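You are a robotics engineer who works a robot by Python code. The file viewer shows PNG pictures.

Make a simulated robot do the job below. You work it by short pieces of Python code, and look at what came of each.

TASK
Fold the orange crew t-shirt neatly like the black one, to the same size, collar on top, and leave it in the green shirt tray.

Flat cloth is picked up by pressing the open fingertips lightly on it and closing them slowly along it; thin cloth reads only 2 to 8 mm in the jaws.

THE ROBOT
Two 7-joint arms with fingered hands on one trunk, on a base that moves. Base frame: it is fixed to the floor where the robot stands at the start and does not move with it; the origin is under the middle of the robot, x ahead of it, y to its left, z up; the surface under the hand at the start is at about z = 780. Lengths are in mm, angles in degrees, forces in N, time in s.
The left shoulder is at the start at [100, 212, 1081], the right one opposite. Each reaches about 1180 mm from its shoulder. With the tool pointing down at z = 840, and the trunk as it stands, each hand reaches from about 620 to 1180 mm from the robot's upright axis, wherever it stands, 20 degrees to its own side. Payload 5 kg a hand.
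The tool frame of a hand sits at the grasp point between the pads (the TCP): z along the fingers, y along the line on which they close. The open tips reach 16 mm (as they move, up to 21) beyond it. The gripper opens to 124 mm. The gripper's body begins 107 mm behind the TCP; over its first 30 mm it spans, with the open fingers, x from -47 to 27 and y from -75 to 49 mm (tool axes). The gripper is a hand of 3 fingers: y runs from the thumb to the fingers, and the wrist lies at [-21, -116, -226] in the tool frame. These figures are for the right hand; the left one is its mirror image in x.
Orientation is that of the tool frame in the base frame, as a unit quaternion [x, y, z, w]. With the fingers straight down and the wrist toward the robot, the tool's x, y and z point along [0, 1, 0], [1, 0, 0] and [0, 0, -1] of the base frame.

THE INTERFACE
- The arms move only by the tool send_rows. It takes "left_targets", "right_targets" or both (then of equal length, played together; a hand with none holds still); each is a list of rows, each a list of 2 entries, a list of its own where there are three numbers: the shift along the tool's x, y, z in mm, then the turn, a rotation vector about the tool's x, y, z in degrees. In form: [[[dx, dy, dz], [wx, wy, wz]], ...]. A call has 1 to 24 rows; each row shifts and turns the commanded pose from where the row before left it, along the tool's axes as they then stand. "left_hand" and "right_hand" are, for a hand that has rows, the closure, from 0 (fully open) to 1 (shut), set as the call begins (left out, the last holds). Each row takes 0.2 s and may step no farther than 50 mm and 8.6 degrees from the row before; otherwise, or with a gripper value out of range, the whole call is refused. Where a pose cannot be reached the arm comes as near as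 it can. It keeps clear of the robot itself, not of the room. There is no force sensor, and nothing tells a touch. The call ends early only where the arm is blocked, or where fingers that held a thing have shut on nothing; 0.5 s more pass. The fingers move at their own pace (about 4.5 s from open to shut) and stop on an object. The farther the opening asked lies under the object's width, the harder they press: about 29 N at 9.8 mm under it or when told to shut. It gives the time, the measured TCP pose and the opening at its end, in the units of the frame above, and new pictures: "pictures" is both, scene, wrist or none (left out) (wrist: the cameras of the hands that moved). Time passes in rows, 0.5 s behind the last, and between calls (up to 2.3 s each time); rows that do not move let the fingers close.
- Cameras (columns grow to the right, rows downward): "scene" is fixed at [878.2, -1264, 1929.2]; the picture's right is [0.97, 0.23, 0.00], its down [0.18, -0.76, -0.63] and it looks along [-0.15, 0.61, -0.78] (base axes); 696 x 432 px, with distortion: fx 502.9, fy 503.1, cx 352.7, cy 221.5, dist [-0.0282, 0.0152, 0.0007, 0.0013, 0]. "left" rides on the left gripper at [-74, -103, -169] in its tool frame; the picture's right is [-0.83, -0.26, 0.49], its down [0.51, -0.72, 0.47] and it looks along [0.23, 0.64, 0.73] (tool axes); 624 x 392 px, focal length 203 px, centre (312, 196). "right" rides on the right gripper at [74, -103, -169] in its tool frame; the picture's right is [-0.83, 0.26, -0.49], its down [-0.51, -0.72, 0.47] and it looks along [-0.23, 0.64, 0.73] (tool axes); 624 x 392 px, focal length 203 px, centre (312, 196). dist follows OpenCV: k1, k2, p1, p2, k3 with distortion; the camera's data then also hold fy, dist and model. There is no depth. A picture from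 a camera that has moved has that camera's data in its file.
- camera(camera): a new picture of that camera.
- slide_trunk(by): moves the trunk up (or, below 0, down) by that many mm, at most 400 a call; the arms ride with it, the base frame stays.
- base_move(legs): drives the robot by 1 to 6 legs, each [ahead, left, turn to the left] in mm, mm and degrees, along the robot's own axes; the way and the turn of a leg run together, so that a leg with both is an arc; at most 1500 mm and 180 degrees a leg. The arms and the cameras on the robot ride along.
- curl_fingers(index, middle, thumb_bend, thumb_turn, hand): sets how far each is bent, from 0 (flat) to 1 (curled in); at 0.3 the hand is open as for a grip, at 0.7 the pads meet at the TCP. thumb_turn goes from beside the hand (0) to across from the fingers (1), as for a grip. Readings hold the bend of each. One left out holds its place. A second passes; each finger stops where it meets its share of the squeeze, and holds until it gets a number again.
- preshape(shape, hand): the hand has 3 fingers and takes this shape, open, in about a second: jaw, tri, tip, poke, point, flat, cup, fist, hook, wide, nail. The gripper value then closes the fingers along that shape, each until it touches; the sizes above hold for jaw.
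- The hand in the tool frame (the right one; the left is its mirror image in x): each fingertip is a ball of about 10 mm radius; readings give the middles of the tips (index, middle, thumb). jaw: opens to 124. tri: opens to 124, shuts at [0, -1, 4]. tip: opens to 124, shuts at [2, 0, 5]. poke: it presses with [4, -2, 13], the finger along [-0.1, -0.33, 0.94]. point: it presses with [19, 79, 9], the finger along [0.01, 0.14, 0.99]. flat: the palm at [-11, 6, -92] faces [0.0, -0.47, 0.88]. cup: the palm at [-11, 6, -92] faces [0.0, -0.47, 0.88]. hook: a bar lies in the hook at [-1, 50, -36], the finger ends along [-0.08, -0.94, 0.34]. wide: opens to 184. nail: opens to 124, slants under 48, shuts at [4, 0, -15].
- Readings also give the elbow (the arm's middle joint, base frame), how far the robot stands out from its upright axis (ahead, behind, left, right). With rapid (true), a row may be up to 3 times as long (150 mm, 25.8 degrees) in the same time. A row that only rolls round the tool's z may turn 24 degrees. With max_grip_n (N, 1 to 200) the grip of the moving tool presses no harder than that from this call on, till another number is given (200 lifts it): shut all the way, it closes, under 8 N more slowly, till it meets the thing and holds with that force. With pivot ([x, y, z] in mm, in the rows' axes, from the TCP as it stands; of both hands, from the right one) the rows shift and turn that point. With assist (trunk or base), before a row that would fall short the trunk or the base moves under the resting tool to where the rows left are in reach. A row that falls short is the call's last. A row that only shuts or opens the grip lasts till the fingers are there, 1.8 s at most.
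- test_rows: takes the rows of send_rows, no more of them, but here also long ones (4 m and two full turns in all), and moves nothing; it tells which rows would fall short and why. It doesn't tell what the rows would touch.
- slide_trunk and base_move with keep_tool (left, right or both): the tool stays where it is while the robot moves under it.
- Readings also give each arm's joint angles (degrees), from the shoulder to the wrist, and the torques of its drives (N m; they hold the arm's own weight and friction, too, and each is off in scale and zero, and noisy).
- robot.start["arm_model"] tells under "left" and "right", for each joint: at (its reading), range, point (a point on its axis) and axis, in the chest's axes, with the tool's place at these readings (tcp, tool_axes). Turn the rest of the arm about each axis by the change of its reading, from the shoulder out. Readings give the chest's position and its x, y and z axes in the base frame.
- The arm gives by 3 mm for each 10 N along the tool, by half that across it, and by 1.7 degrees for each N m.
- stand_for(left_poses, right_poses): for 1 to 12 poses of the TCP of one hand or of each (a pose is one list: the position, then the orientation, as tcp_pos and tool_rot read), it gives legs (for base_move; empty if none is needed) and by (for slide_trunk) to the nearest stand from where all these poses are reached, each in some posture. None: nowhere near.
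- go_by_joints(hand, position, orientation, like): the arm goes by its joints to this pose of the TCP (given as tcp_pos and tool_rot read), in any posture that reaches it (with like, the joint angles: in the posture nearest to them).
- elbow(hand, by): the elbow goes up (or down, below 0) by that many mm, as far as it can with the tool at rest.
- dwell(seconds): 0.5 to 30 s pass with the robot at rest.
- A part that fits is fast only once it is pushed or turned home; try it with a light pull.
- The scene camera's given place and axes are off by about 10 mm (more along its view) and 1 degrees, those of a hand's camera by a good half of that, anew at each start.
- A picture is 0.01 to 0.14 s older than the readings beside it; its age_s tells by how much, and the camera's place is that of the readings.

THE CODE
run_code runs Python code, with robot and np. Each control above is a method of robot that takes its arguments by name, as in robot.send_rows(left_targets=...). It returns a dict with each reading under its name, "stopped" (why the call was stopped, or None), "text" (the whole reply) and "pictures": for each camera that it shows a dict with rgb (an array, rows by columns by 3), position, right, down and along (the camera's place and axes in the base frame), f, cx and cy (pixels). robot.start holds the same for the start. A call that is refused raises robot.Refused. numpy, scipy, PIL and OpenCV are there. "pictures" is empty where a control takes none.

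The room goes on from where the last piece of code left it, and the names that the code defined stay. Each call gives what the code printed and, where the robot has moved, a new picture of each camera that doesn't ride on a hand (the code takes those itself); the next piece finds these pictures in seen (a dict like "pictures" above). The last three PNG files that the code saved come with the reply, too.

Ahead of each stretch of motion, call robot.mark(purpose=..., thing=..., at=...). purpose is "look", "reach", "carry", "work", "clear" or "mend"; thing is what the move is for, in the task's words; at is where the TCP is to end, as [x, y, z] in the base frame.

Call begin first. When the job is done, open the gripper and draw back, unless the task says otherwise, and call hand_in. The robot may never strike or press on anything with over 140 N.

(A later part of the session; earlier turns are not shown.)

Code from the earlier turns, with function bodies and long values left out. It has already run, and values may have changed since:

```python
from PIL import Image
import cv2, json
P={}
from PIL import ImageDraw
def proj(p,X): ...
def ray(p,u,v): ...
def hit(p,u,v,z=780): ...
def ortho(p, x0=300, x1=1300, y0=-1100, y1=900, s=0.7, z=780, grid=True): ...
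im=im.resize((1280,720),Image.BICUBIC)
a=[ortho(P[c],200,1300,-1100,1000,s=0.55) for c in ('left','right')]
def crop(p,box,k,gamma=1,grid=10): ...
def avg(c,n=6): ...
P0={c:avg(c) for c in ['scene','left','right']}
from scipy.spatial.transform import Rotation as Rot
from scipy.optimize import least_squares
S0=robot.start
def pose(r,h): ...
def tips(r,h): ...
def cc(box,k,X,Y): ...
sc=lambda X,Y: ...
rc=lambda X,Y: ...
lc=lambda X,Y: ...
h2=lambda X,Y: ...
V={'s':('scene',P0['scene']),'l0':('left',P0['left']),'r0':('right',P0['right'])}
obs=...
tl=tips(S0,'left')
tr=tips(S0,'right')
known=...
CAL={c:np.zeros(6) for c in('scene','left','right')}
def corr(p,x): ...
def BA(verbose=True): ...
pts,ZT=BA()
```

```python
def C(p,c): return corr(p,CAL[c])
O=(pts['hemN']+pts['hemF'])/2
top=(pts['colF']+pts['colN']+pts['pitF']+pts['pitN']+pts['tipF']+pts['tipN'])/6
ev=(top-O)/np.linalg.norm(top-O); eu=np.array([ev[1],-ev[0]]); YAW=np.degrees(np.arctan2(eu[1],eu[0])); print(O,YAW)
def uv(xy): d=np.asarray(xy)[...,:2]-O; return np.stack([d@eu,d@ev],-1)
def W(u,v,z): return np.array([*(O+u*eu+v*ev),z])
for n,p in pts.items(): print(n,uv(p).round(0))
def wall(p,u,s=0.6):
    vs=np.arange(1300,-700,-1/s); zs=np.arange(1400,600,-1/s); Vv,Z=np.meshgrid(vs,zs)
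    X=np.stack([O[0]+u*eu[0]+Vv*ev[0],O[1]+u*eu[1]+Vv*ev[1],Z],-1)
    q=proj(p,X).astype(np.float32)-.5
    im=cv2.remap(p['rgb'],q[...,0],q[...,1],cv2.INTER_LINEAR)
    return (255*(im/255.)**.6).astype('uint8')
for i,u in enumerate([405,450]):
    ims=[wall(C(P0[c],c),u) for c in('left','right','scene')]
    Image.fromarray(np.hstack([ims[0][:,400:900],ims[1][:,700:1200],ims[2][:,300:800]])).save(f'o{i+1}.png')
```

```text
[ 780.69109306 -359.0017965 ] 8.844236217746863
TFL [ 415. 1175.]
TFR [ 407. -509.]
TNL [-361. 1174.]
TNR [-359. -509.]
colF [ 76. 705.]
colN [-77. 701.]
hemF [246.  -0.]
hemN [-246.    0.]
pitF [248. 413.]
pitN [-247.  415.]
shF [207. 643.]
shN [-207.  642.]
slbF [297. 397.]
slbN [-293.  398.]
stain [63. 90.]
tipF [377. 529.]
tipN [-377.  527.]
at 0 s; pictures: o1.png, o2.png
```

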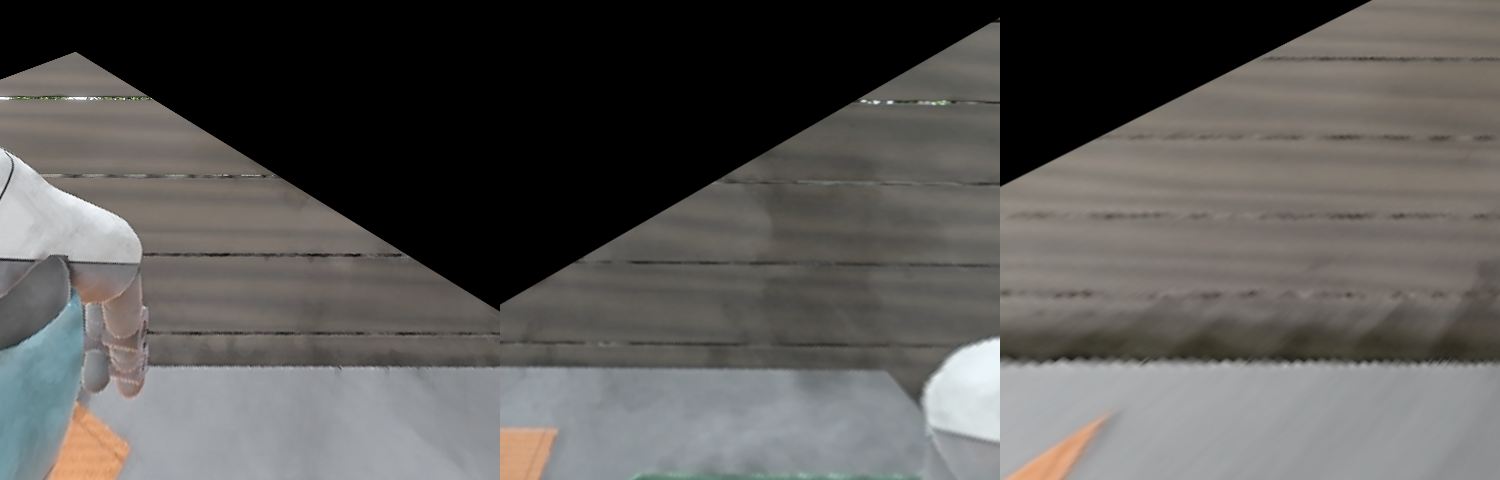

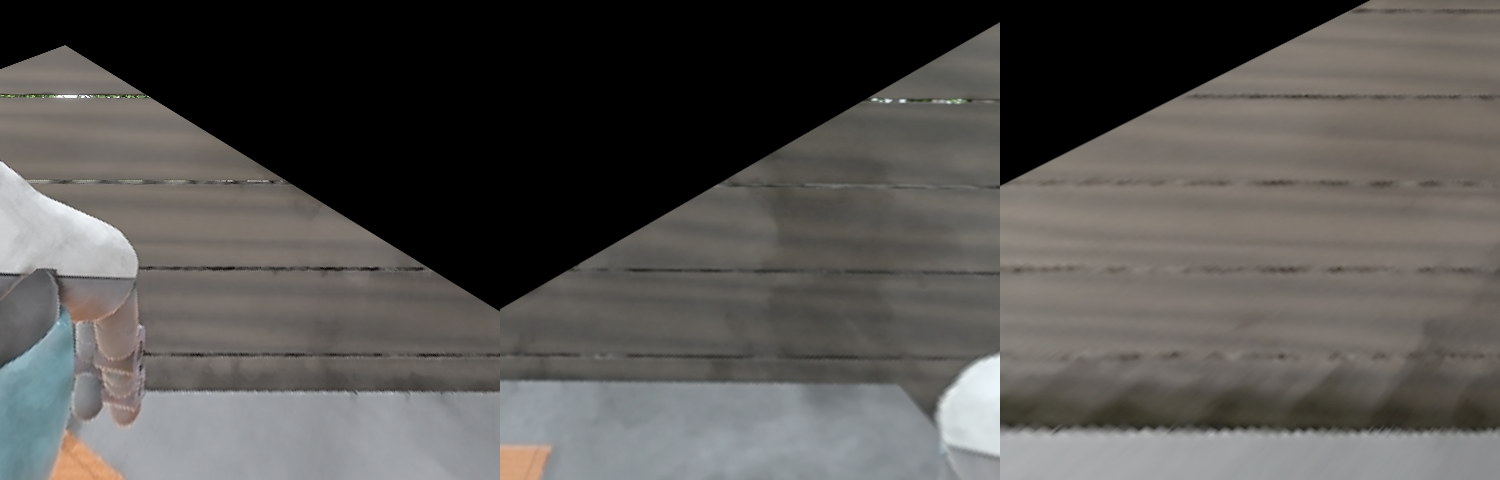

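```python
def orthouv(p,c,u0,u1,v0,v1,s=1.5,z=None,g=50,gamma=1):
    p=C(p,c); z=ZT+4 if z is None else z
    us=u0+(np.arange(int((u1-u0)*s))+.5)/s; vs=v1-(np.arange(int((v1-v0)*s))+.5)/s; U,Vv=np.meshgrid(us,vs)
    X=np.stack([O[0]+U*eu[0]+Vv*ev[0],O[1]+U*eu[1]+Vv*ev[1],np.full_like(U,z)],-1)
    q=proj(p,X).astype(np.float32)-.5
    im=cv2.remap(p['rgb'],q[...,0],q[...,1],cv2.INTER_CUBIC)
    im=Image.fromarray((255*(im/255.)**gamma).astype('uint8')); d=ImageDraw.Draw(im,'RGBA')
    if g:
        for x in range(int(np.ceil(u0/g))*g,u1,g):
            d.line([((x-u0)*s,0),((x-u0)*s,im.height)],fill=(255,255,255,50)); d.text(((x-u0)*s+2,2),str(x),fill=(255,255,0,255))
        for y in range(int(np.ceil(v0/g))*g,v1,g):
            d.line([(0,(v1-y)*s),(im.width,(v1-y)*s)],fill=(255,255,255,50)); d.text((2,(v1-y)*s+2),str(y),fill=(255,255,0,255))
    return im
orthouv(P0['scene'],'scene',-400,150,750,1220,s=2,z=ZT+15).save('o1.png')
a=orthouv(P0['scene'],'scene',-400,200,-530,0,s=1.3,z=ZT+30);b=orthouv(P0['right'],'right',-400,200,-530,0,s=1.3,z=ZT+30)
Image.fromarray(np.hstack([a,b])).save('o2.png')
R0=Rot.from_matrix(np.array([[0,1,0],[1,0,0],[0,0,-1.]]).T)
def ori(yaw=0,tu=0,tv=0):
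    # yaw about vertical from shirt frame; tu: fingers lean toward +u ; tv: fingers lean toward +v
    return Rot.from_euler('z',YAW,degrees=True)*Rot.from_rotvec(np.radians([tv,-tu,0]))*Rot.from_euler('z',yaw,degrees=True)*R0
CMD={h:pose(S0,h) for h in('left','right')}
def mkrows(cur,path):
    p,R=cur; rows=[]
    for q,Q in path:
        rows.append([[float(x) for x in R.inv().apply(q-p)],[float(x) for x in np.degrees((R.inv()*Q).as_rotvec())]]); p,R=q,Q
    return rows
def test(L=None,Rr=None):
    kw={}
    if L: kw['left_targets']=mkrows(CMD['left'],L)
    if Rr: kw['right_targets']=mkrows(CMD['right'],Rr)
    r=robot.test_rows(**kw); print(r['text']); return r
test([(W(350,520,850),ori()),(W(350,520,798),ori()),(W(137,520,960),ori(0,25)),(W(-90,520,820),ori(0,45))],
     [(W(220,22,850),ori()),(W(220,22,798),ori()),(W(137,22,880),ori(0,25)),(W(40,22,820),ori(0,45))]);
```

```text
left hand would fall short: row 4 (row 4: joint 4 at its end (1 is at the shoulder); short by 45.0 mm and 3.0 degrees; the last pose is in reach with the trunk moved by 50.0 mm; with assist the robot looks for a place from which the rows are in reach)
right hand would fall short: row 1, 2, 3 (row 1: joint 2, 7 at its end (1 is at the shoulder); short by 213.0 mm and 4.0 degrees; another posture of the arm reaches the last pose; with assist the robot looks for a place from which the rows are in reach)
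left fingertips at the last pose, as now bent (base frame): [[666.0, 140.0, 867.0], [663.0, 165.0, 867.0], [563.0, 133.0, 768.0]]
right fingertips at the last pose, as now bent (base frame): [[867.0, -314.0, 868.0], [873.0, -338.0, 868.0], [768.0, -338.0, 768.0]]
at 0 s; pictures: scene, o1.png, o2.png
```

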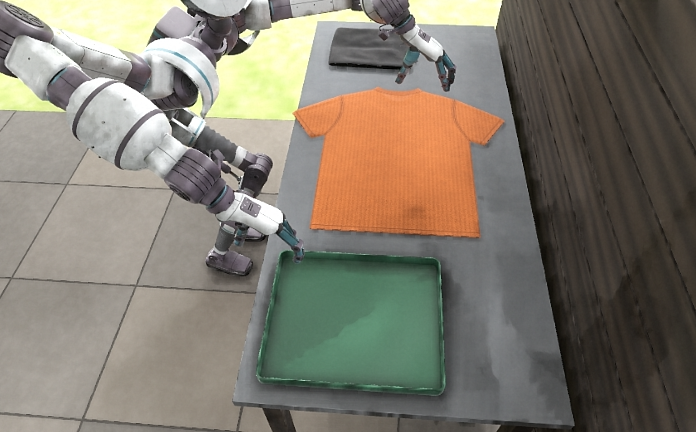

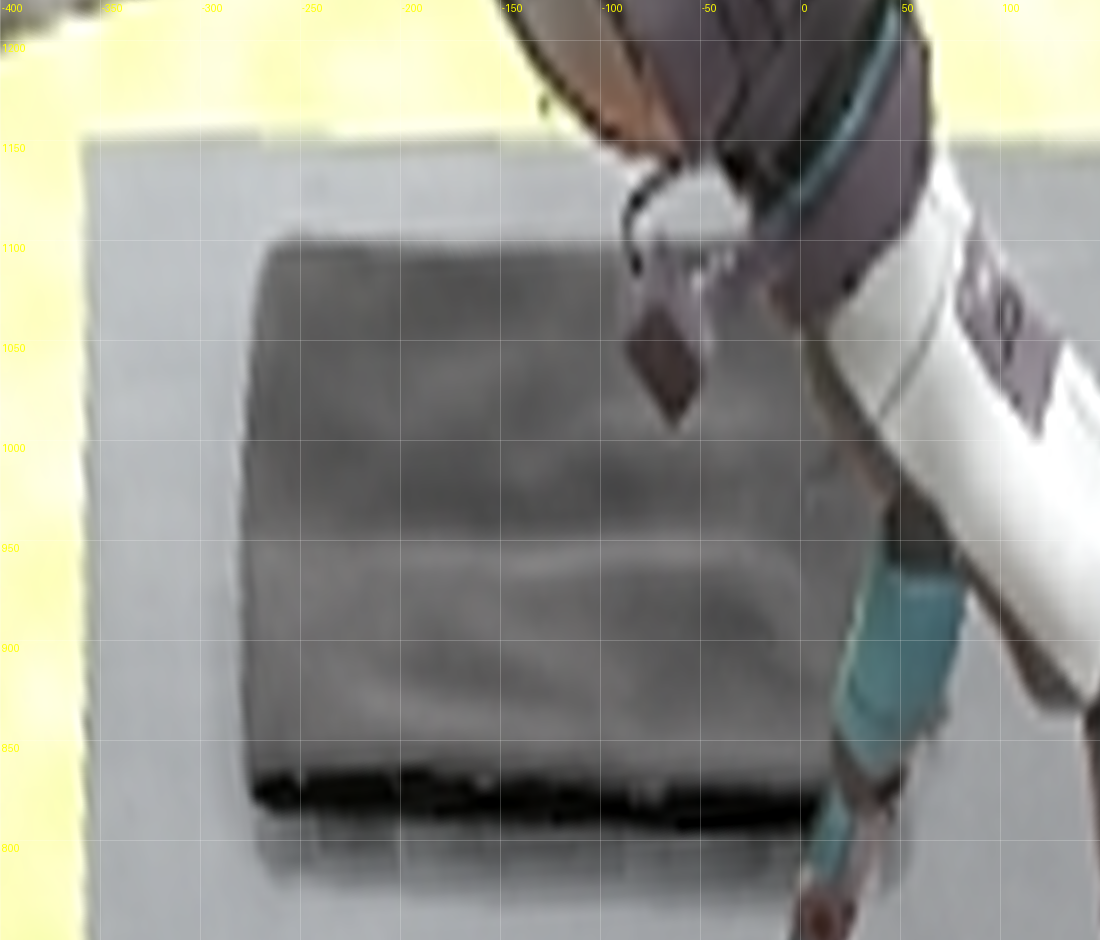

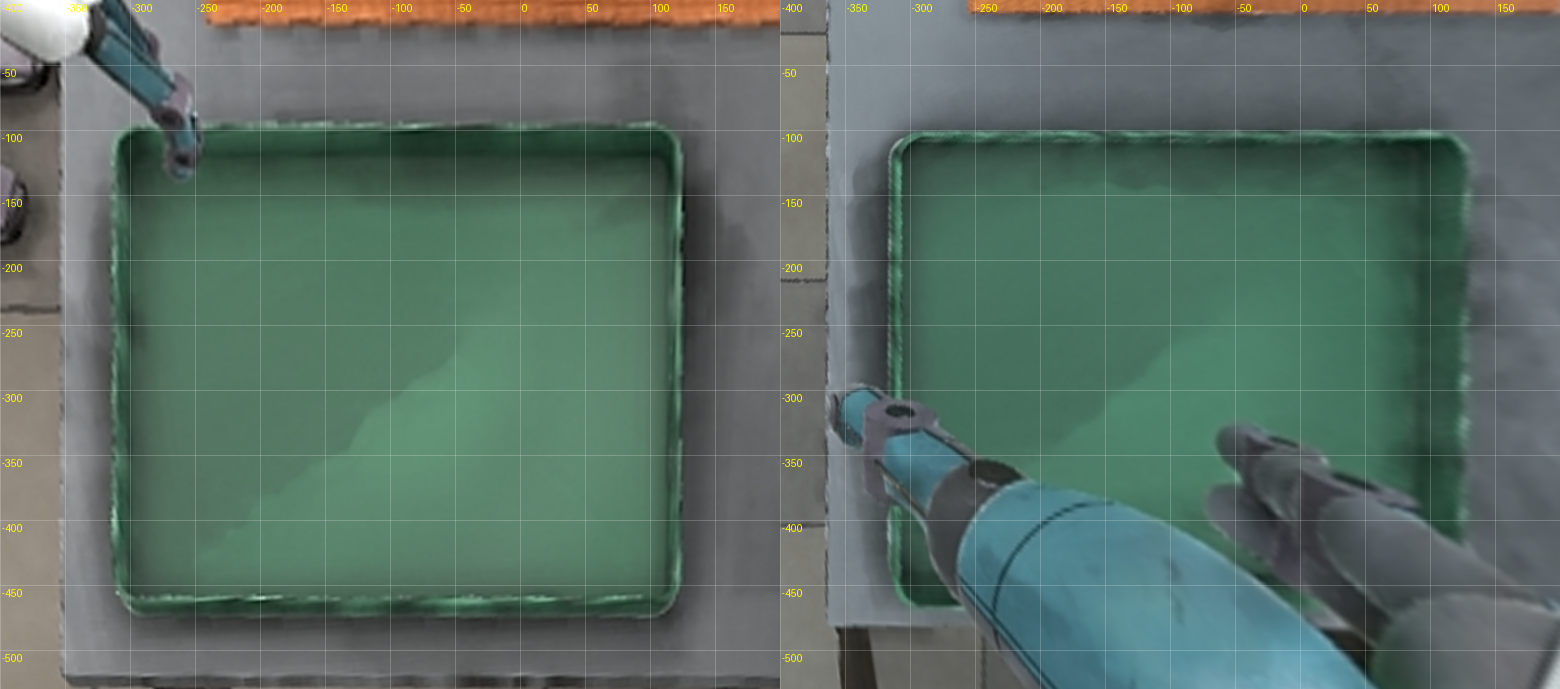

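```python
AM=S0['arm_model']
def chest(r): return np.array(r['chest position'],float),np.array(r['chest axes'],float).T
CH=chest(S0)
def rod(a,t):
    K=np.array([[0,-a[2],a[1]],[a[2],0,-a[0]],[-a[1],a[0],0]]); return np.eye(3)+np.sin(t)*K+(1-np.cos(t))*K@K
MM={h:dict(at=np.array(AM[h]['at']),pt=np.array(AM[h]['point']),ax=np.array(AM[h]['axis'])/np.linalg.norm(AM[h]['axis'],axis=1)[:,None],tcp=np.array(AM[h]['tcp']),ta=Rot.from_matrix(np.array(AM[h]['tool_axes']).T).as_matrix(),rg=np.array(AM[h]['range'])) for h in AM}
def fk(h,q,ch=None,full=False):
    m=MM[h]; t,R=ch if ch is not None else CH; t=t.copy(); R=R.copy(); P_=[];A_=[]
    for i in range(7):
        P_.append(t+R@m['pt'][i]); A_.append(R@m['ax'][i])
        Ri=rod(m['ax'][i],np.radians(q[i]-m['at'][i])); t=t+R@(m['pt'][i]-Ri@m['pt'][i]); R=R@Ri
    p=t+R@m['tcp']; Rt=R@m['ta']
    return (p,Rt,np.array(P_),np.array(A_)) if full else (p,Rt)
def jac(h,q,ch=None):
    p,Rt,P_,A_=fk(h,q,ch,True); return p,Rt,np.vstack([np.cross(A_,p-P_).T,A_.T]),P_
def ik(h,p,Q,q0,ch=None,it=60,center=0.0):
    q=np.array(q0,float); rg=MM[h]['rg']; Qm=Q.as_matrix(); mid=rg.mean(1); half=(rg[:,1]-rg[:,0])/2
    for k in range(it):
        pp,Rt,J,P_=jac(h,q,ch); e=np.r_[p-pp,200*Rot.from_matrix(Qm@Rt.T).as_rotvec()]; J=J.copy(); J[3:]*=200
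        Ji=J.T@np.linalg.inv(J@J.T+25*np.eye(6)); dq=Ji@e
        if center and k<it-8:
            s=(q-mid)/half; dq+= (np.eye(7)-Ji@J)@(-center*s**5)
        dq*=min(1,0.3/np.abs(dq).max()) if np.abs(dq).max()>0 else 1
        q=np.clip(q+np.degrees(dq),rg[:,0],rg[:,1])
        if not center and np.linalg.norm(e)<.1: break
    pp,Rt,J,P_=jac(h,q,ch); e=np.r_[p-pp,200*Rot.from_matrix(Qm@Rt.T).as_rotvec()]
    return q,np.linalg.norm(e),np.minimum(q-rg[:,0],rg[:,1]-q).min(),P_[3]
for h in AM: print(fk(h,S0[h+'_joint angles'])[0],fk(h,S0[h+'_joint angles'],full=True)[2].round(0))
def track(h,path,q0,ch=None,pr=True):
    q=q0; out=[]
    for p,Q in path:
        q,e,m,el=ik(h,p,Q,q,ch,center=.4); out.append((q,e,m,el))
        if pr: print(h,uv(p).round(),round(p[2]),'q',q.round(),'err',round(e,1),'marg',round(m),'elbow',el.round())
    return out
ql=S0['left_joint angles']
track('left',[(W(350,520,850),ori()),(W(350,520,798),ori()),(W(137,520,960),ori(0,25)),(W(-90,520,820),ori(0,30)),(W(-90,520,820),ori(0,45))],ql);
track('right',[(W(220,22,850),ori()),(W(220,22,798),ori()),(W(137,22,880),ori(0,25)),(W(40,22,820),ori(0,45))],ql);
rng=np.random.default_rng(0)
for i in range(14):
    rg=MM['right']['rg']; q0=rng.uniform(rg[:,0],rg[:,1]) if i else S0['right_joint angles']
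    q,e,m,el=ik('right',W(220,22,850),ori(),q0,center=.2,it=100)
    if e<1: print(q.round(),round(m),el.round())
def pl(path): return [[*map(float,p),*map(float,Q.as_quat())] for p,Q in path]
print(robot.stand_for(left_poses=pl([(W(350,520,798),ori()),(W(-90,520,820),ori(0,40)),(W(-345,520,798),ori())]),right_poses=pl([(W(220,22,798),ori()),(W(40,22,820),ori(0,40)),(W(-220,22,798),ori())]))['text'])
```

```text
[ 786.96743626   32.83645223 1034.24808711] [[ 100.  128. 1081.]
 [ 100.  212. 1081.]
 [ 222.  288. 1079.]
 [ 524.  437. 1089.]
 [ 594.  322. 1146.]
 [ 672.   55. 1260.]
 [ 705.   55. 1216.]]
[ 530.56247847 -643.96784312 1013.50571597] [[ 100. -128. 1081.]
 [ 100. -212. 1081.]
 [  69. -307. 1184.]
 [  28. -546. 1418.]
 [ 155. -603. 1375.]
 [ 415. -665. 1239.]
 [ 448. -665. 1195.]]
left [350. 520.] 850 q [115.  27. -66.  61.  48. -72.  41.] err 0.0 marg 43 elbow [ 534.  401. 1005.]
left [350. 520.] 798 q [110.  27. -64.  61.  45. -69.  41.] err 0.0 marg 46 elbow [529. 397. 974.]
left [137. 520.] 960 q [113.  49. -69. 118.  27. -84.  71.] err 0.0 marg 26 elbow [ 435.  548. 1013.]
left [-90. 520.] 820 q [  66.   43.  -50.  144.  -10. -100.   65.] err 27.1 marg 0 elbow [300. 521. 773.]
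left [-90. 520.] 820 q [ 34.  21. -27. 144. -35. -70.  40.] err 23.6 marg 0 elbow [113. 364. 627.]
right [220.  22.] 850 q [110.  40. -61.  70.  62. -67.  17.] err 0.0 marg 48 elbow [ 476. -496.  991.]
right [220.  22.] 798 q [106.  39. -60.  70.  59. -64.  17.] err 0.0 marg 51 elbow [ 471. -492.  962.]
right [137.  22.] 880 q [ 93.  57. -51. 101.  42. -49.  37.] err 0.0 marg 43 elbow [ 350. -597.  943.]
right [40. 22.] 820 q [ 57.  63. -30. 117.  -1. -31.  66.] err 0.0 marg 27 elbow [ 210. -630.  874.]
[111. -21.  63.  70. -40. -81. -51.] 2 [547. -71. 977.]
[106. -18.  53.  70. -33. -84. -46.] 5 [544. -91. 943.]
[ 126.   43.  -90.   70. -103.   55. -157.] 15 [ 474. -512. 1079.]
[ 126.   43.  -90.   70. -103.   55. -157.] 15 [ 474. -512. 1079.]
[ -38.  140.   60.   70.  -86.   41. -156.] 7 [ 478. -494. 1169.]
[-39. 140.  63.  70.  92. -43.  24.] 7 [ 477. -498. 1160.]
[106.  38. -53.  70.  57. -70.  15.] 45 [ 478. -484.  966.]
legs: [[225.0, 150.0, 0.0]]
by: 200.0
at 0 s; pictures: scene
```

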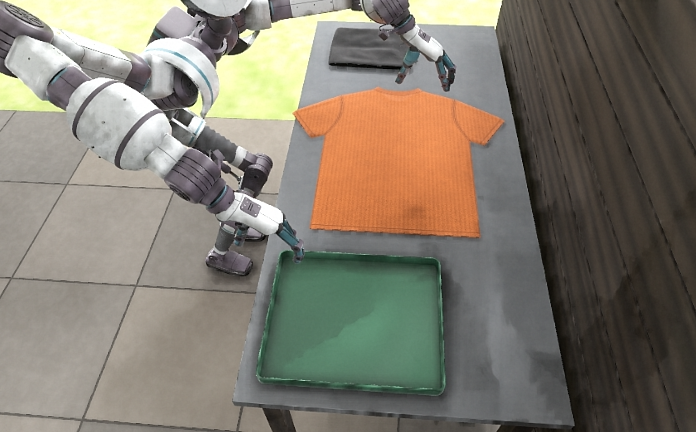

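```python
robot.mark(purpose='reach',thing='orange t-shirt, far sleeve and far hem corner',at=[float(x) for x in W(220,28,850)])
r=robot.slide_trunk(by=100); print(r['text']); LAST=r
CH=chest(r); CMD={h:pose(r,h) for h in('left','right')}
print(fk('left',r['left_joint angles'],full=True)[2].round(0))
ql=r['left_joint angles']
track('left',[(W(340,512,850),ori(-30)),(W(340,512,798),ori(-30)),(W(137,512,960),ori(-30,25)),(W(-60,512,820),ori(-30,30)),(W(-60,512,820),ori(-30,45))],ql);
o=track('right',[(W(200,28,900),ori()),(W(220,28,798),ori()),(W(137,28,880),ori(0,25)),(W(60,28,820),ori(0,45))],ql);
qa=np.array(r['right_joint angles']); qb=o[0][0]
for t in np.linspace(0,1,9):
    p,Rt,P_,_=fk('right',qa+(qb-qa)*t,full=True); print(uv(p).round(),p[2].round(),Rt[:,2].round(2),P_[3].round())
```

```text
clock: 1.8
left_tcp_pos: [787.5, 32.7, 1133.1]
left_tool_rot: [0.707, 0.707, -0.004, 0.0]
left_gripper_width: 123.8
left_shape: jaw
left_bend: [0.3, 0.3, 0.3, 0.97]
left_fingertips: [[-8.6, 70.8, 4.2], [15.7, 72.4, 4.5], [0.3, -72.3, 2.0]]
left_joint angles: [105.7, 21.5, -44.8, 101.9, 43.4, -111.7, 50.8]
left_joint torques: [42.29, 1.51, 14.18, 4.55, -0.88, 0.7, 0.32]
left_elbow: [528.0, 363.9, 1076.2]
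right_tcp_pos: [531.9, -644.4, 1112.2]
right_tool_rot: [0.71, 0.705, -0.001, -0.001]
right_gripper_width: 123.8
right_shape: jaw
right_bend: [0.3, 0.3, 0.3, 0.97]
right_fingertips: [[9.2, 70.1, 4.2], [-15.8, 72.2, 5.3], [-0.5, -71.6, 2.5]]
right_joint angles: [37.0, 146.6, -41.6, 110.4, -1.0, 24.8, 129.8]
right_joint torques: [13.42, 30.82, 8.52, -13.13, 0.64, -0.56, 0.28]
right_elbow: [73.0, -495.0, 1563.0]
trunk travel left (down, up): [-370.0, 194.0]
robot x, y, heading: [5.3, 2.6, -0.1]
stands out: [890.0, 280.0, 450.0, 740.0]
chest position: [66.8, -0.1, 1186.0]
chest axes: [[0.8522, 0.0002, -0.5232], [-0.0002, 1.0, 0.0001], [0.5232, 0.0, 0.8522]]
[[  84.  128. 1176.]
 [  84.  212. 1176.]
 [ 212.  264. 1139.]
 [ 528.  364. 1076.]
 [ 598.  270. 1164.]
 [ 672.   55. 1359.]
 [ 705.   55. 1315.]]
left [340. 512.] 850 q [101.  24. -54.  51.  59. -61.  -2.] err 0.0 marg 47 elbow [ 512.  376. 1035.]
left [340. 512.] 798 q [ 98.  23. -54.  48.  59. -57.  -4.] err 0.0 marg 46 elbow [ 508.  368. 1015.]
left [137. 512.] 960 q [ 90.  49. -57. 113.  32. -63.  35.] err 0.0 marg 31 elbow [ 383.  552. 1018.]
left [-60. 512.] 820 q [ 61.  54. -55. 136.  -2. -66.  50.] err 0.0 marg 8 elbow [253. 581. 921.]
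left [-60. 512.] 820 q [ 46.  50. -48. 135. -26. -58.  49.] err 0.0 marg 9 elbow [190. 559. 863.]
right [200.  28.] 900 q [100.  39. -57.  71.  57. -66.  17.] err 0.0 marg 49 elbow [ 453. -491. 1050.]
right [220.  28.] 798 q [ 95.  35. -57.  63.  55. -58.  14.] err 0.0 marg 57 elbow [ 458. -462. 1009.]
right [137.  28.] 880 q [ 80.  53. -49.  97.  35. -43.  37.] err 0.0 marg 47 elbow [ 332. -576.  987.]
right [60. 28.] 820 q [ 48.  51. -27. 106.  -6. -24.  58.] err 0.0 marg 38 elbow [ 202. -572.  882.]
[-290. -244.] 1112.0 [-0. -0. -1.] [  74. -495. 1563.]
[-246. -318.] 1106.0 [ 0.29 -0.02 -0.96] [  38. -578. 1482.]
[-206. -384.] 1080.0 [ 0.48 -0.08 -0.88] [  30. -640. 1385.]
[-161. -425.] 1031.0 [ 0.54 -0.14 -0.83] [  52. -678. 1283.]
[ -99. -426.] 967.0 [ 0.51 -0.16 -0.84] [ 105. -691. 1187.]
[ -20. -378.] 906.0 [ 0.43 -0.12 -0.9 ] [ 181. -677. 1110.]
[  68. -279.] 868.0 [ 0.3  -0.05 -0.95] [ 272. -637. 1059.]
[ 148. -138.] 865.0 [ 0.15  0.   -0.99] [ 367. -574. 1039.]
[200.  28.] 900.0 [ 0.  0. -1.] [ 453. -491. 1050.]
at 2 s; pictures: scene
```

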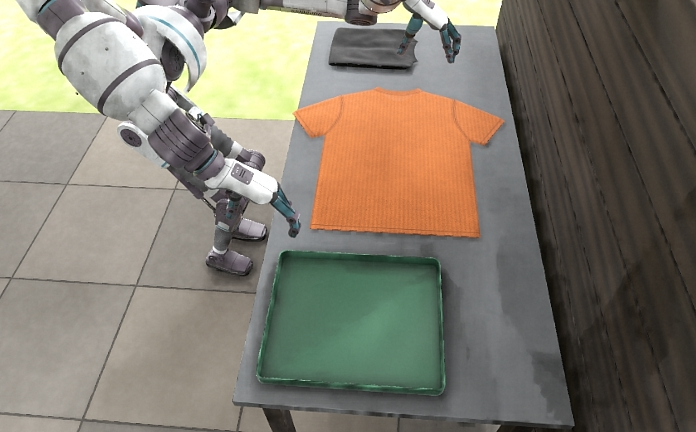

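```python
P1={c:avg(c) for c in ['scene','left','right']}; S1=LAST
crop(P1['scene'],(315,10,475,100),8,gamma=.8).save('o1.png')
def brief(r):
    for h in('left','right'):
        if h+'_tcp_pos' not in r: continue
        p,R=pose(r,h); cp,cR=CMD[h]; d=p-cp
        print(h,'uvz',uv(p).round(1),p[2],'dev',np.round([d[:2]@eu,d[:2]@ev,d[2]],1),round(np.degrees((cR.inv()*R).magnitude()),1),'w',r[h+'_gripper_width'],'bend',r[h+'_bend'],'\n   tips',r[h+'_fingertips'],'\n   q',r[h+'_joint angles'],'tq',r[h+'_joint torques'],'elb',r[h+'_elbow'])
    print('stopped',r['stopped'],'t',r['clock'],'chest',r['chest position'])
p=W(205,28,925); Q=ori()
r=robot.go_by_joints(hand='right',position=[float(x) for x in p],orientation=[float(x) for x in Q.as_quat()],like=[100,42,-57,71,57,-66,17])
CMD['right']=(p,Q); brief(r); LAST=r
P2={c:avg(c,4) for c in ['scene','right']}; S2=r
crop(P2['right'],(0,0,624,392),2,grid=50).save('o2.png')
crop(P1['left'],(0,0,624,392),2,grid=50).save('o3.png')
```

```text
left uvz [ 66.1 386. ] 1134.4 dev [-0.8  0.   1.3] 0.3 w 123.8 bend [0.3, 0.3, 0.3, 0.97] 
   tips [[-8.6, 70.8, 4.2], [15.7, 72.4, 4.5], [0.3, -72.3, 2.0]] 
   q [105.5, 21.2, -44.4, 101.9, 42.9, -112.0, 50.5] tq [41.46, 1.82, 14.36, 4.81, -0.87, 0.83, 0.32] elb [528.1, 362.0, 1075.0]
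right uvz [204.8  27.8] 925.7 dev [-0.2 -0.2  0.7] 0.2 w 123.8 bend [0.3, 0.3, 0.3, 0.97] 
   tips [[9.2, 70.1, 4.2], [-15.8, 72.2, 5.3], [-0.5, -71.6, 2.5]] 
   q [101.2, 38.3, -55.3, 70.0, 57.4, -68.3, 16.0] tq [47.53, 7.6, 15.55, 5.65, -0.03, 1.39, 0.34] elb [459.8, -485.0, 1057.9]
stopped None t 8.9 chest [66.3, 0.1, 1186.0]
at 9 s; pictures: scene, o1.png, o2.png, o3.png
```

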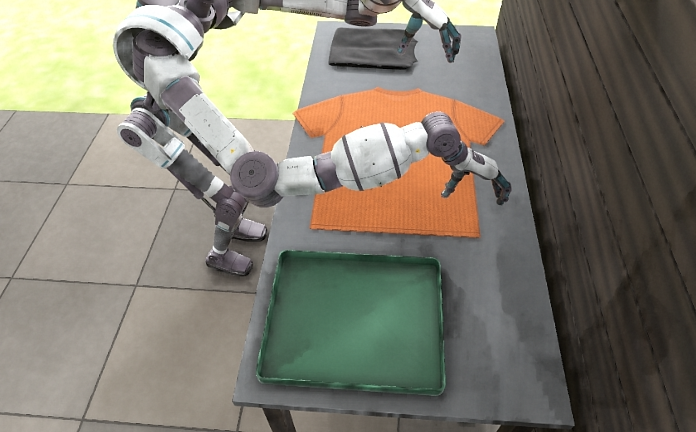

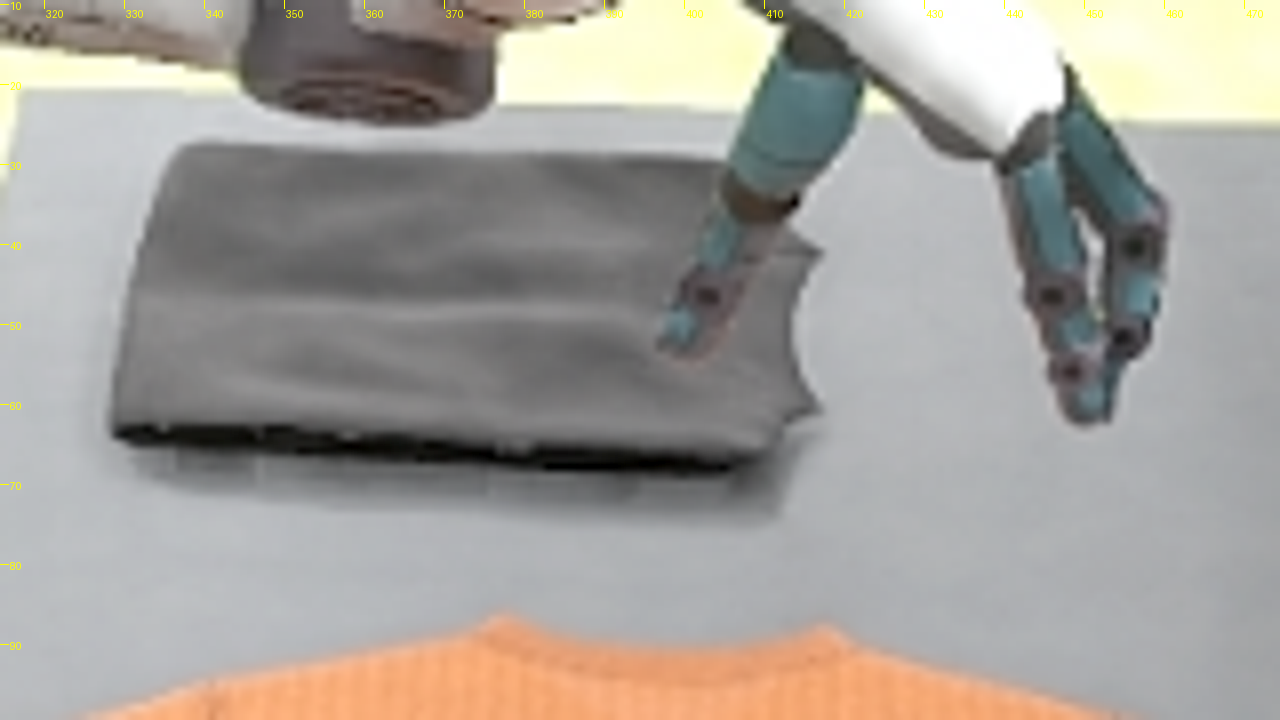

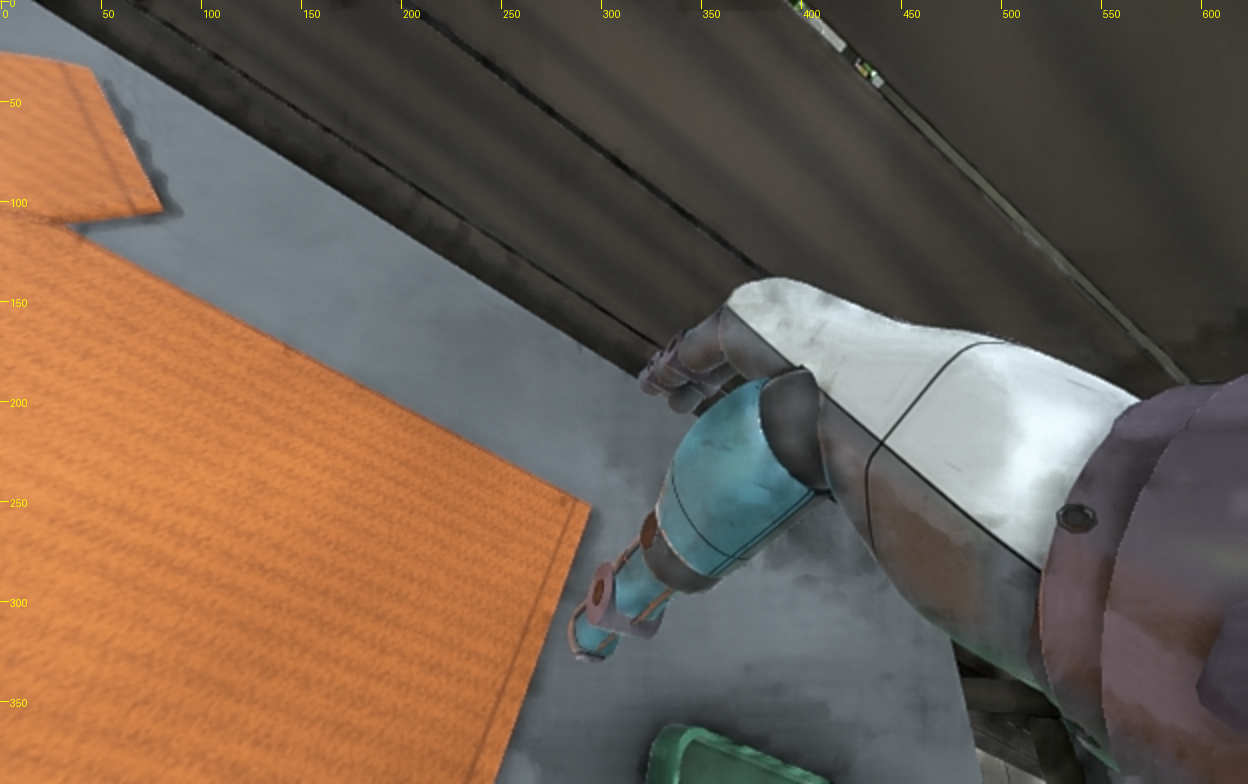

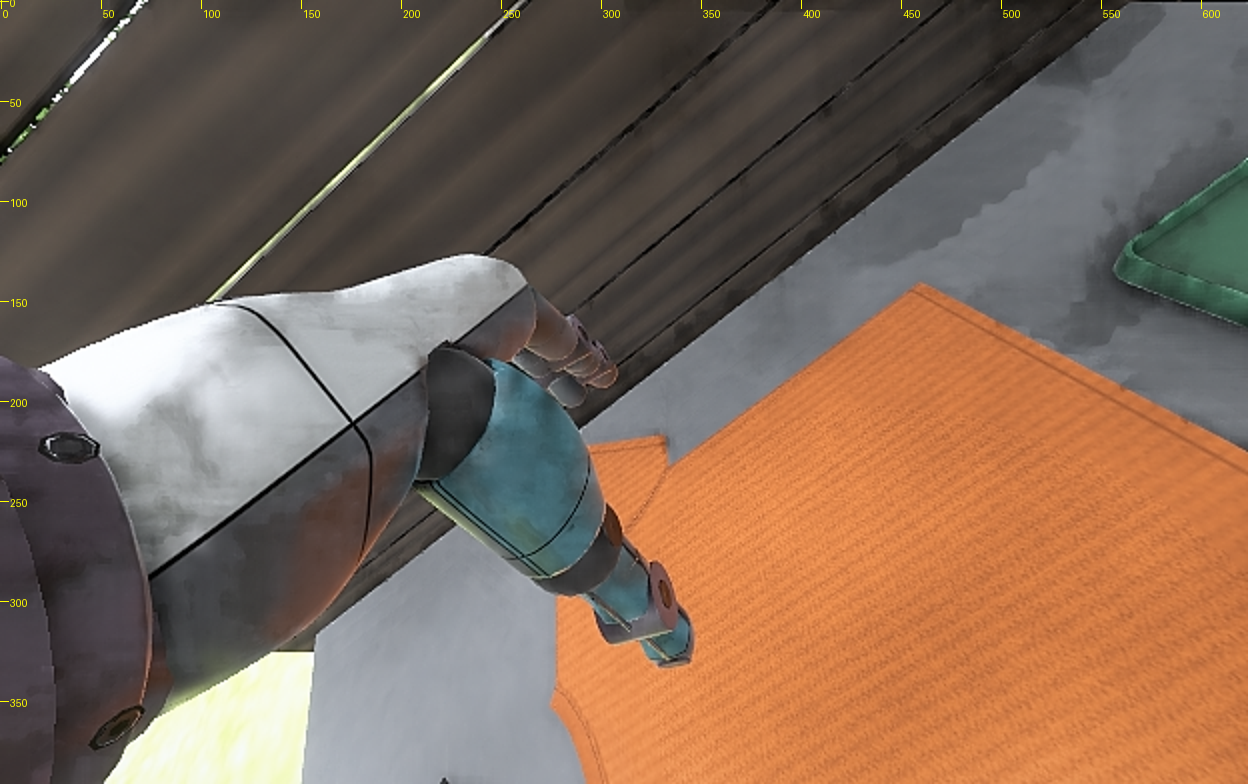

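```python
V['l1']=('left',P1['left']); V['r2']=('right',P2['right'])
obs+=[('r2','hemF',h2(592,506)),('r2','pitF',h2(67,224)),('r2','slbF',h2(163,210)),('r2','tipF',h2(92,67)),
      ('l1','hemF',h2(919,282)),('l1','pitF',h2(669,467)),('l1','slbF',h2(666,435)),('l1','colF',h2(551,704)),('l1','TFL',h2(316,633))]
known=[k for k in known if not(k[0]=='s' and k[3]==1.5)]
pts,ZT=BA()
for n,p in pts.items(): print(n,uv(p).round(0),end='; ')
orthouv(P1['scene'],'scene',-400,150,750,1220,s=2,z=ZT+15).save('o1.png')
def smooth(t): return t*t*(3-2*t)
def interp(way,n,ease=True):
    # way: list of (pos,Rot), first is the start; spline through them by chord length
    from scipy.interpolate import PchipInterpolator, CubicSpline
    from scipy.spatial.transform import Slerp
    Pp=np.array([w[0] for w in way]); Rs=Rot.concatenate([w[1] for w in way])
    d=[max(np.linalg.norm(Pp[i+1]-Pp[i]),3*np.degrees((Rs[i].inv()*Rs[i+1]).magnitude()),1e-3) for i in range(len(way)-1)]
    s=np.r_[0,np.cumsum(d)]; s/=s[-1]
    t=np.arange(1,n+1)/n
    if ease: t=0.45*t+0.55*smooth(t)
    t=np.clip(t,0,1)
    f=PchipInterpolator(s,Pp); sl=Slerp(s,Rs)
    return [(f(x),sl(x)) for x in t]
def send(L=None,Rr=None,lh=None,rh=None,show=True,**kw):
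    global LAST,CH
    if L: kw['left_targets']=mkrows(CMD['left'],L)
    if Rr: kw['right_targets']=mkrows(CMD['right'],Rr)
    if lh is not None: kw['left_hand']=lh
    if rh is not None: kw['right_hand']=rh
    r=robot.send_rows(**kw)
    if L: CMD['left']=L[-1]
    if Rr: CMD['right']=Rr[-1]
    LAST=r; CH=chest(r)
    if show: brief(r)
    if r['stopped']: print('STOPPED',r['text'][:600])
    return r
def fl(p): return [float(x) for x in p]
```

```text
cost 25.520284093862067 table 777.4024590667929 2.4602115557097783
{'scene': array([-0.01, -1.33,  4.48,  0.47, -0.24,  0.46]), 'left': array([-3.06, -0.25,  3.38, -0.56,  0.83,  0.03]), 'right': array([ 1.41, -0.69, -9.99,  0.73, -1.37, -0.11])}
TFL [1008.2  878.2] [4.1 8.7]
TFR [1263.8 -801. ] [4.2 3.2]
TNL [237.8 751.1] [ 5.8 10.6]
TNR [ 504.9 -922.7] [2.6 3.5]
colF [747.4 351.6] [2.4 3.7]
colN [594.4 325.4] [3.7 6. ]
hemF [1023.7 -319.2] [2.2 1.8]
hemN [ 537.6 -395.8] [2.  1.7]
pitF [962.   89.1] [2. 2.]
pitN [470.3  12.8] [3.5 4.7]
shF [885.8 312.4] [3.4 5.5]
shN [474.  245.5] [3.9 5.9]
slbF [1010.5   79.4] [2.2 2. ]
slbN [427.5 -10.9] [3.7 4.7]
stain [ 829.2 -259.4] [3.1 2.8]
tipF [1072.6  223.9] [2.6 3. ]
tipN [324.3 104.5] [4.2 5.6]
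[ 0.7 -0.2 -0.2 -0.2  0.3 -0.5 -1.   0.4  0.3  0.5  0.3  0.1  0.   0.
 -0.   0.  -0.  -0.   0.  -0.   0.2 -0.4 -0.  -0.  -0.  -0.  -0.9  0.6
 -0.   0.5 -0.3 -0.  -1.   0.7 -0.2  0.2  0.4  0.9  0.3 -0.4  0.2 -0.4
 -0.2  0.4 -0.1 -0.  -0.  -0.2 -0.  -0.  -0.4 -0.1  0.3 -0.2  1.2 -0.3
 -0.4 -0.3  0.5 -0.5 -0.1 -0.   1.1  0.2  1.3 -1.5 -0.5  0.  -0.3  0.7
  0.1 -0.   1.  -1.4  1.  -0.5 -2.   1.7 -0.7 -0.2 -0.9 -0.6 -0.3  0.4
 -0.   0.8 -0.  -0.2  0.4  0.7 -0.3  0.7 -0.8 -0.1  0.7 -1.1  1.7  0.1
  0.4 -0.2 -2.   1.5 -2.7 -0.2 -0.3]
TFL [ 415. 1188.]; TFR [ 409. -511.]; TNL [-366. 1180.]; TNR [-359. -515.]; colF [ 76. 707.]; colN [-79. 705.]; hemF [246.   2.]; hemN [-246.    1.]; pitF [248. 415.]; pitN [-250.  415.]; shF [207. 647.]; shN [-210.  644.]; slbF [294. 398.]; slbN [-295.  398.]; stain [63. 91.]; tipF [378. 531.]; tipN [-380.  528.];
at 9 s; pictures: o1.png
```

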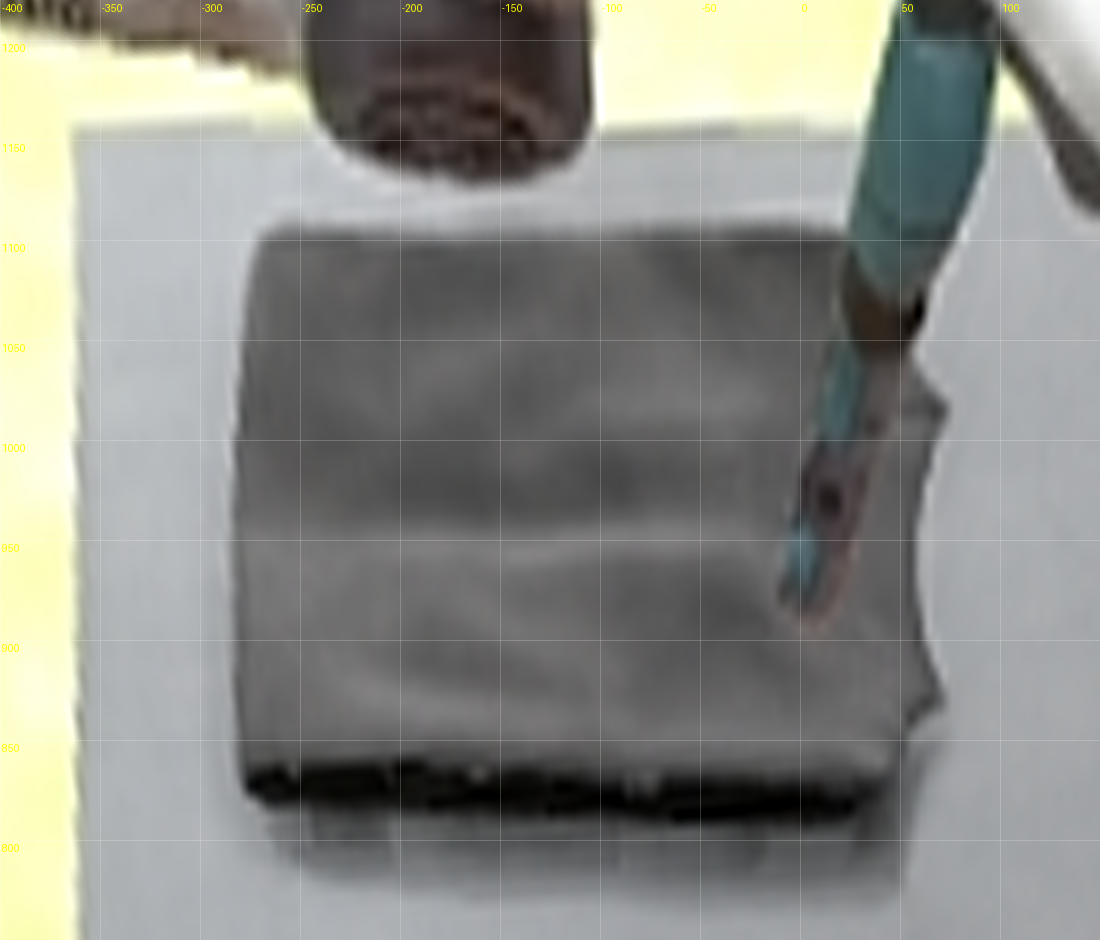

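```python
robot.mark(purpose='reach',thing='orange t-shirt, far sleeve cuff and far hem corner',at=fl(W(340,519,828)))
L=interp([CMD['left'],(W(290,495,920),ori(-27)),(W(340,519,828),ori(-32))],15)
Rr=interp([CMD['right'],(W(220,29,828),ori())],15)
r=send(L,Rr,.67,.67)
P3={c:avg(c,4) for c in ['scene','left','right']}; S3=r
def mark_tips(p,c,r,h,box,k):
    im=crop(p,box,k,grid=20); d=ImageDraw.Draw(im); q=C(p,c)
    for t in tips(r,h):
        for X,col in((t,'cyan'),(np.array([t[0],t[1],ZT+3]),'lime')):
            x,y=(proj(q,X)-box[:2])*k; d.ellipse([x-3,y-3,x+3,y+3],outline=col)
    return im
mark_tips(P3['left'],'left',r,'left',(200,130,460,392),4).save('o1.png')
mark_tips(P3['right'],'right',r,'right',(170,130,430,392),4).save('o2.png')
```

```text
left uvz [340.5 518.2] 830.7 dev [ 0.5 -0.8  2.7] 0.1 w 41.3 bend [0.57, 0.57, 0.57, 1.0] 
   tips [[-8.2, 30.3, 4.6], [15.0, 30.5, 5.3], [-0.1, -32.0, 4.6]] 
   q [98.0, 22.2, -48.5, 49.4, 57.2, -61.0, -7.5] tq [48.95, 4.89, 11.38, 10.95, 0.29, 1.22, 0.34] elb [508.0, 368.1, 1017.0]
right uvz [219.8  29.7] 827.8 dev [-0.2  0.7 -0.2] 0.2 w 40.0 bend [0.57, 0.57, 0.57, 1.0] 
   tips [[7.8, 30.1, 4.4], [-15.3, 29.6, 5.1], [-0.4, -31.8, 4.0]] 
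   q [95.8, 35.3, -55.7, 64.2, 54.7, -60.7, 14.1] tq [49.22, 9.51, 14.42, 6.63, 0.08, 1.18, 0.26] elb [459.9, -463.0, 1017.1]
stopped None t 12.4 chest [66.3, 0.1, 1186.4]
at 12 s; pictures: scene, o1.png, o2.png
```

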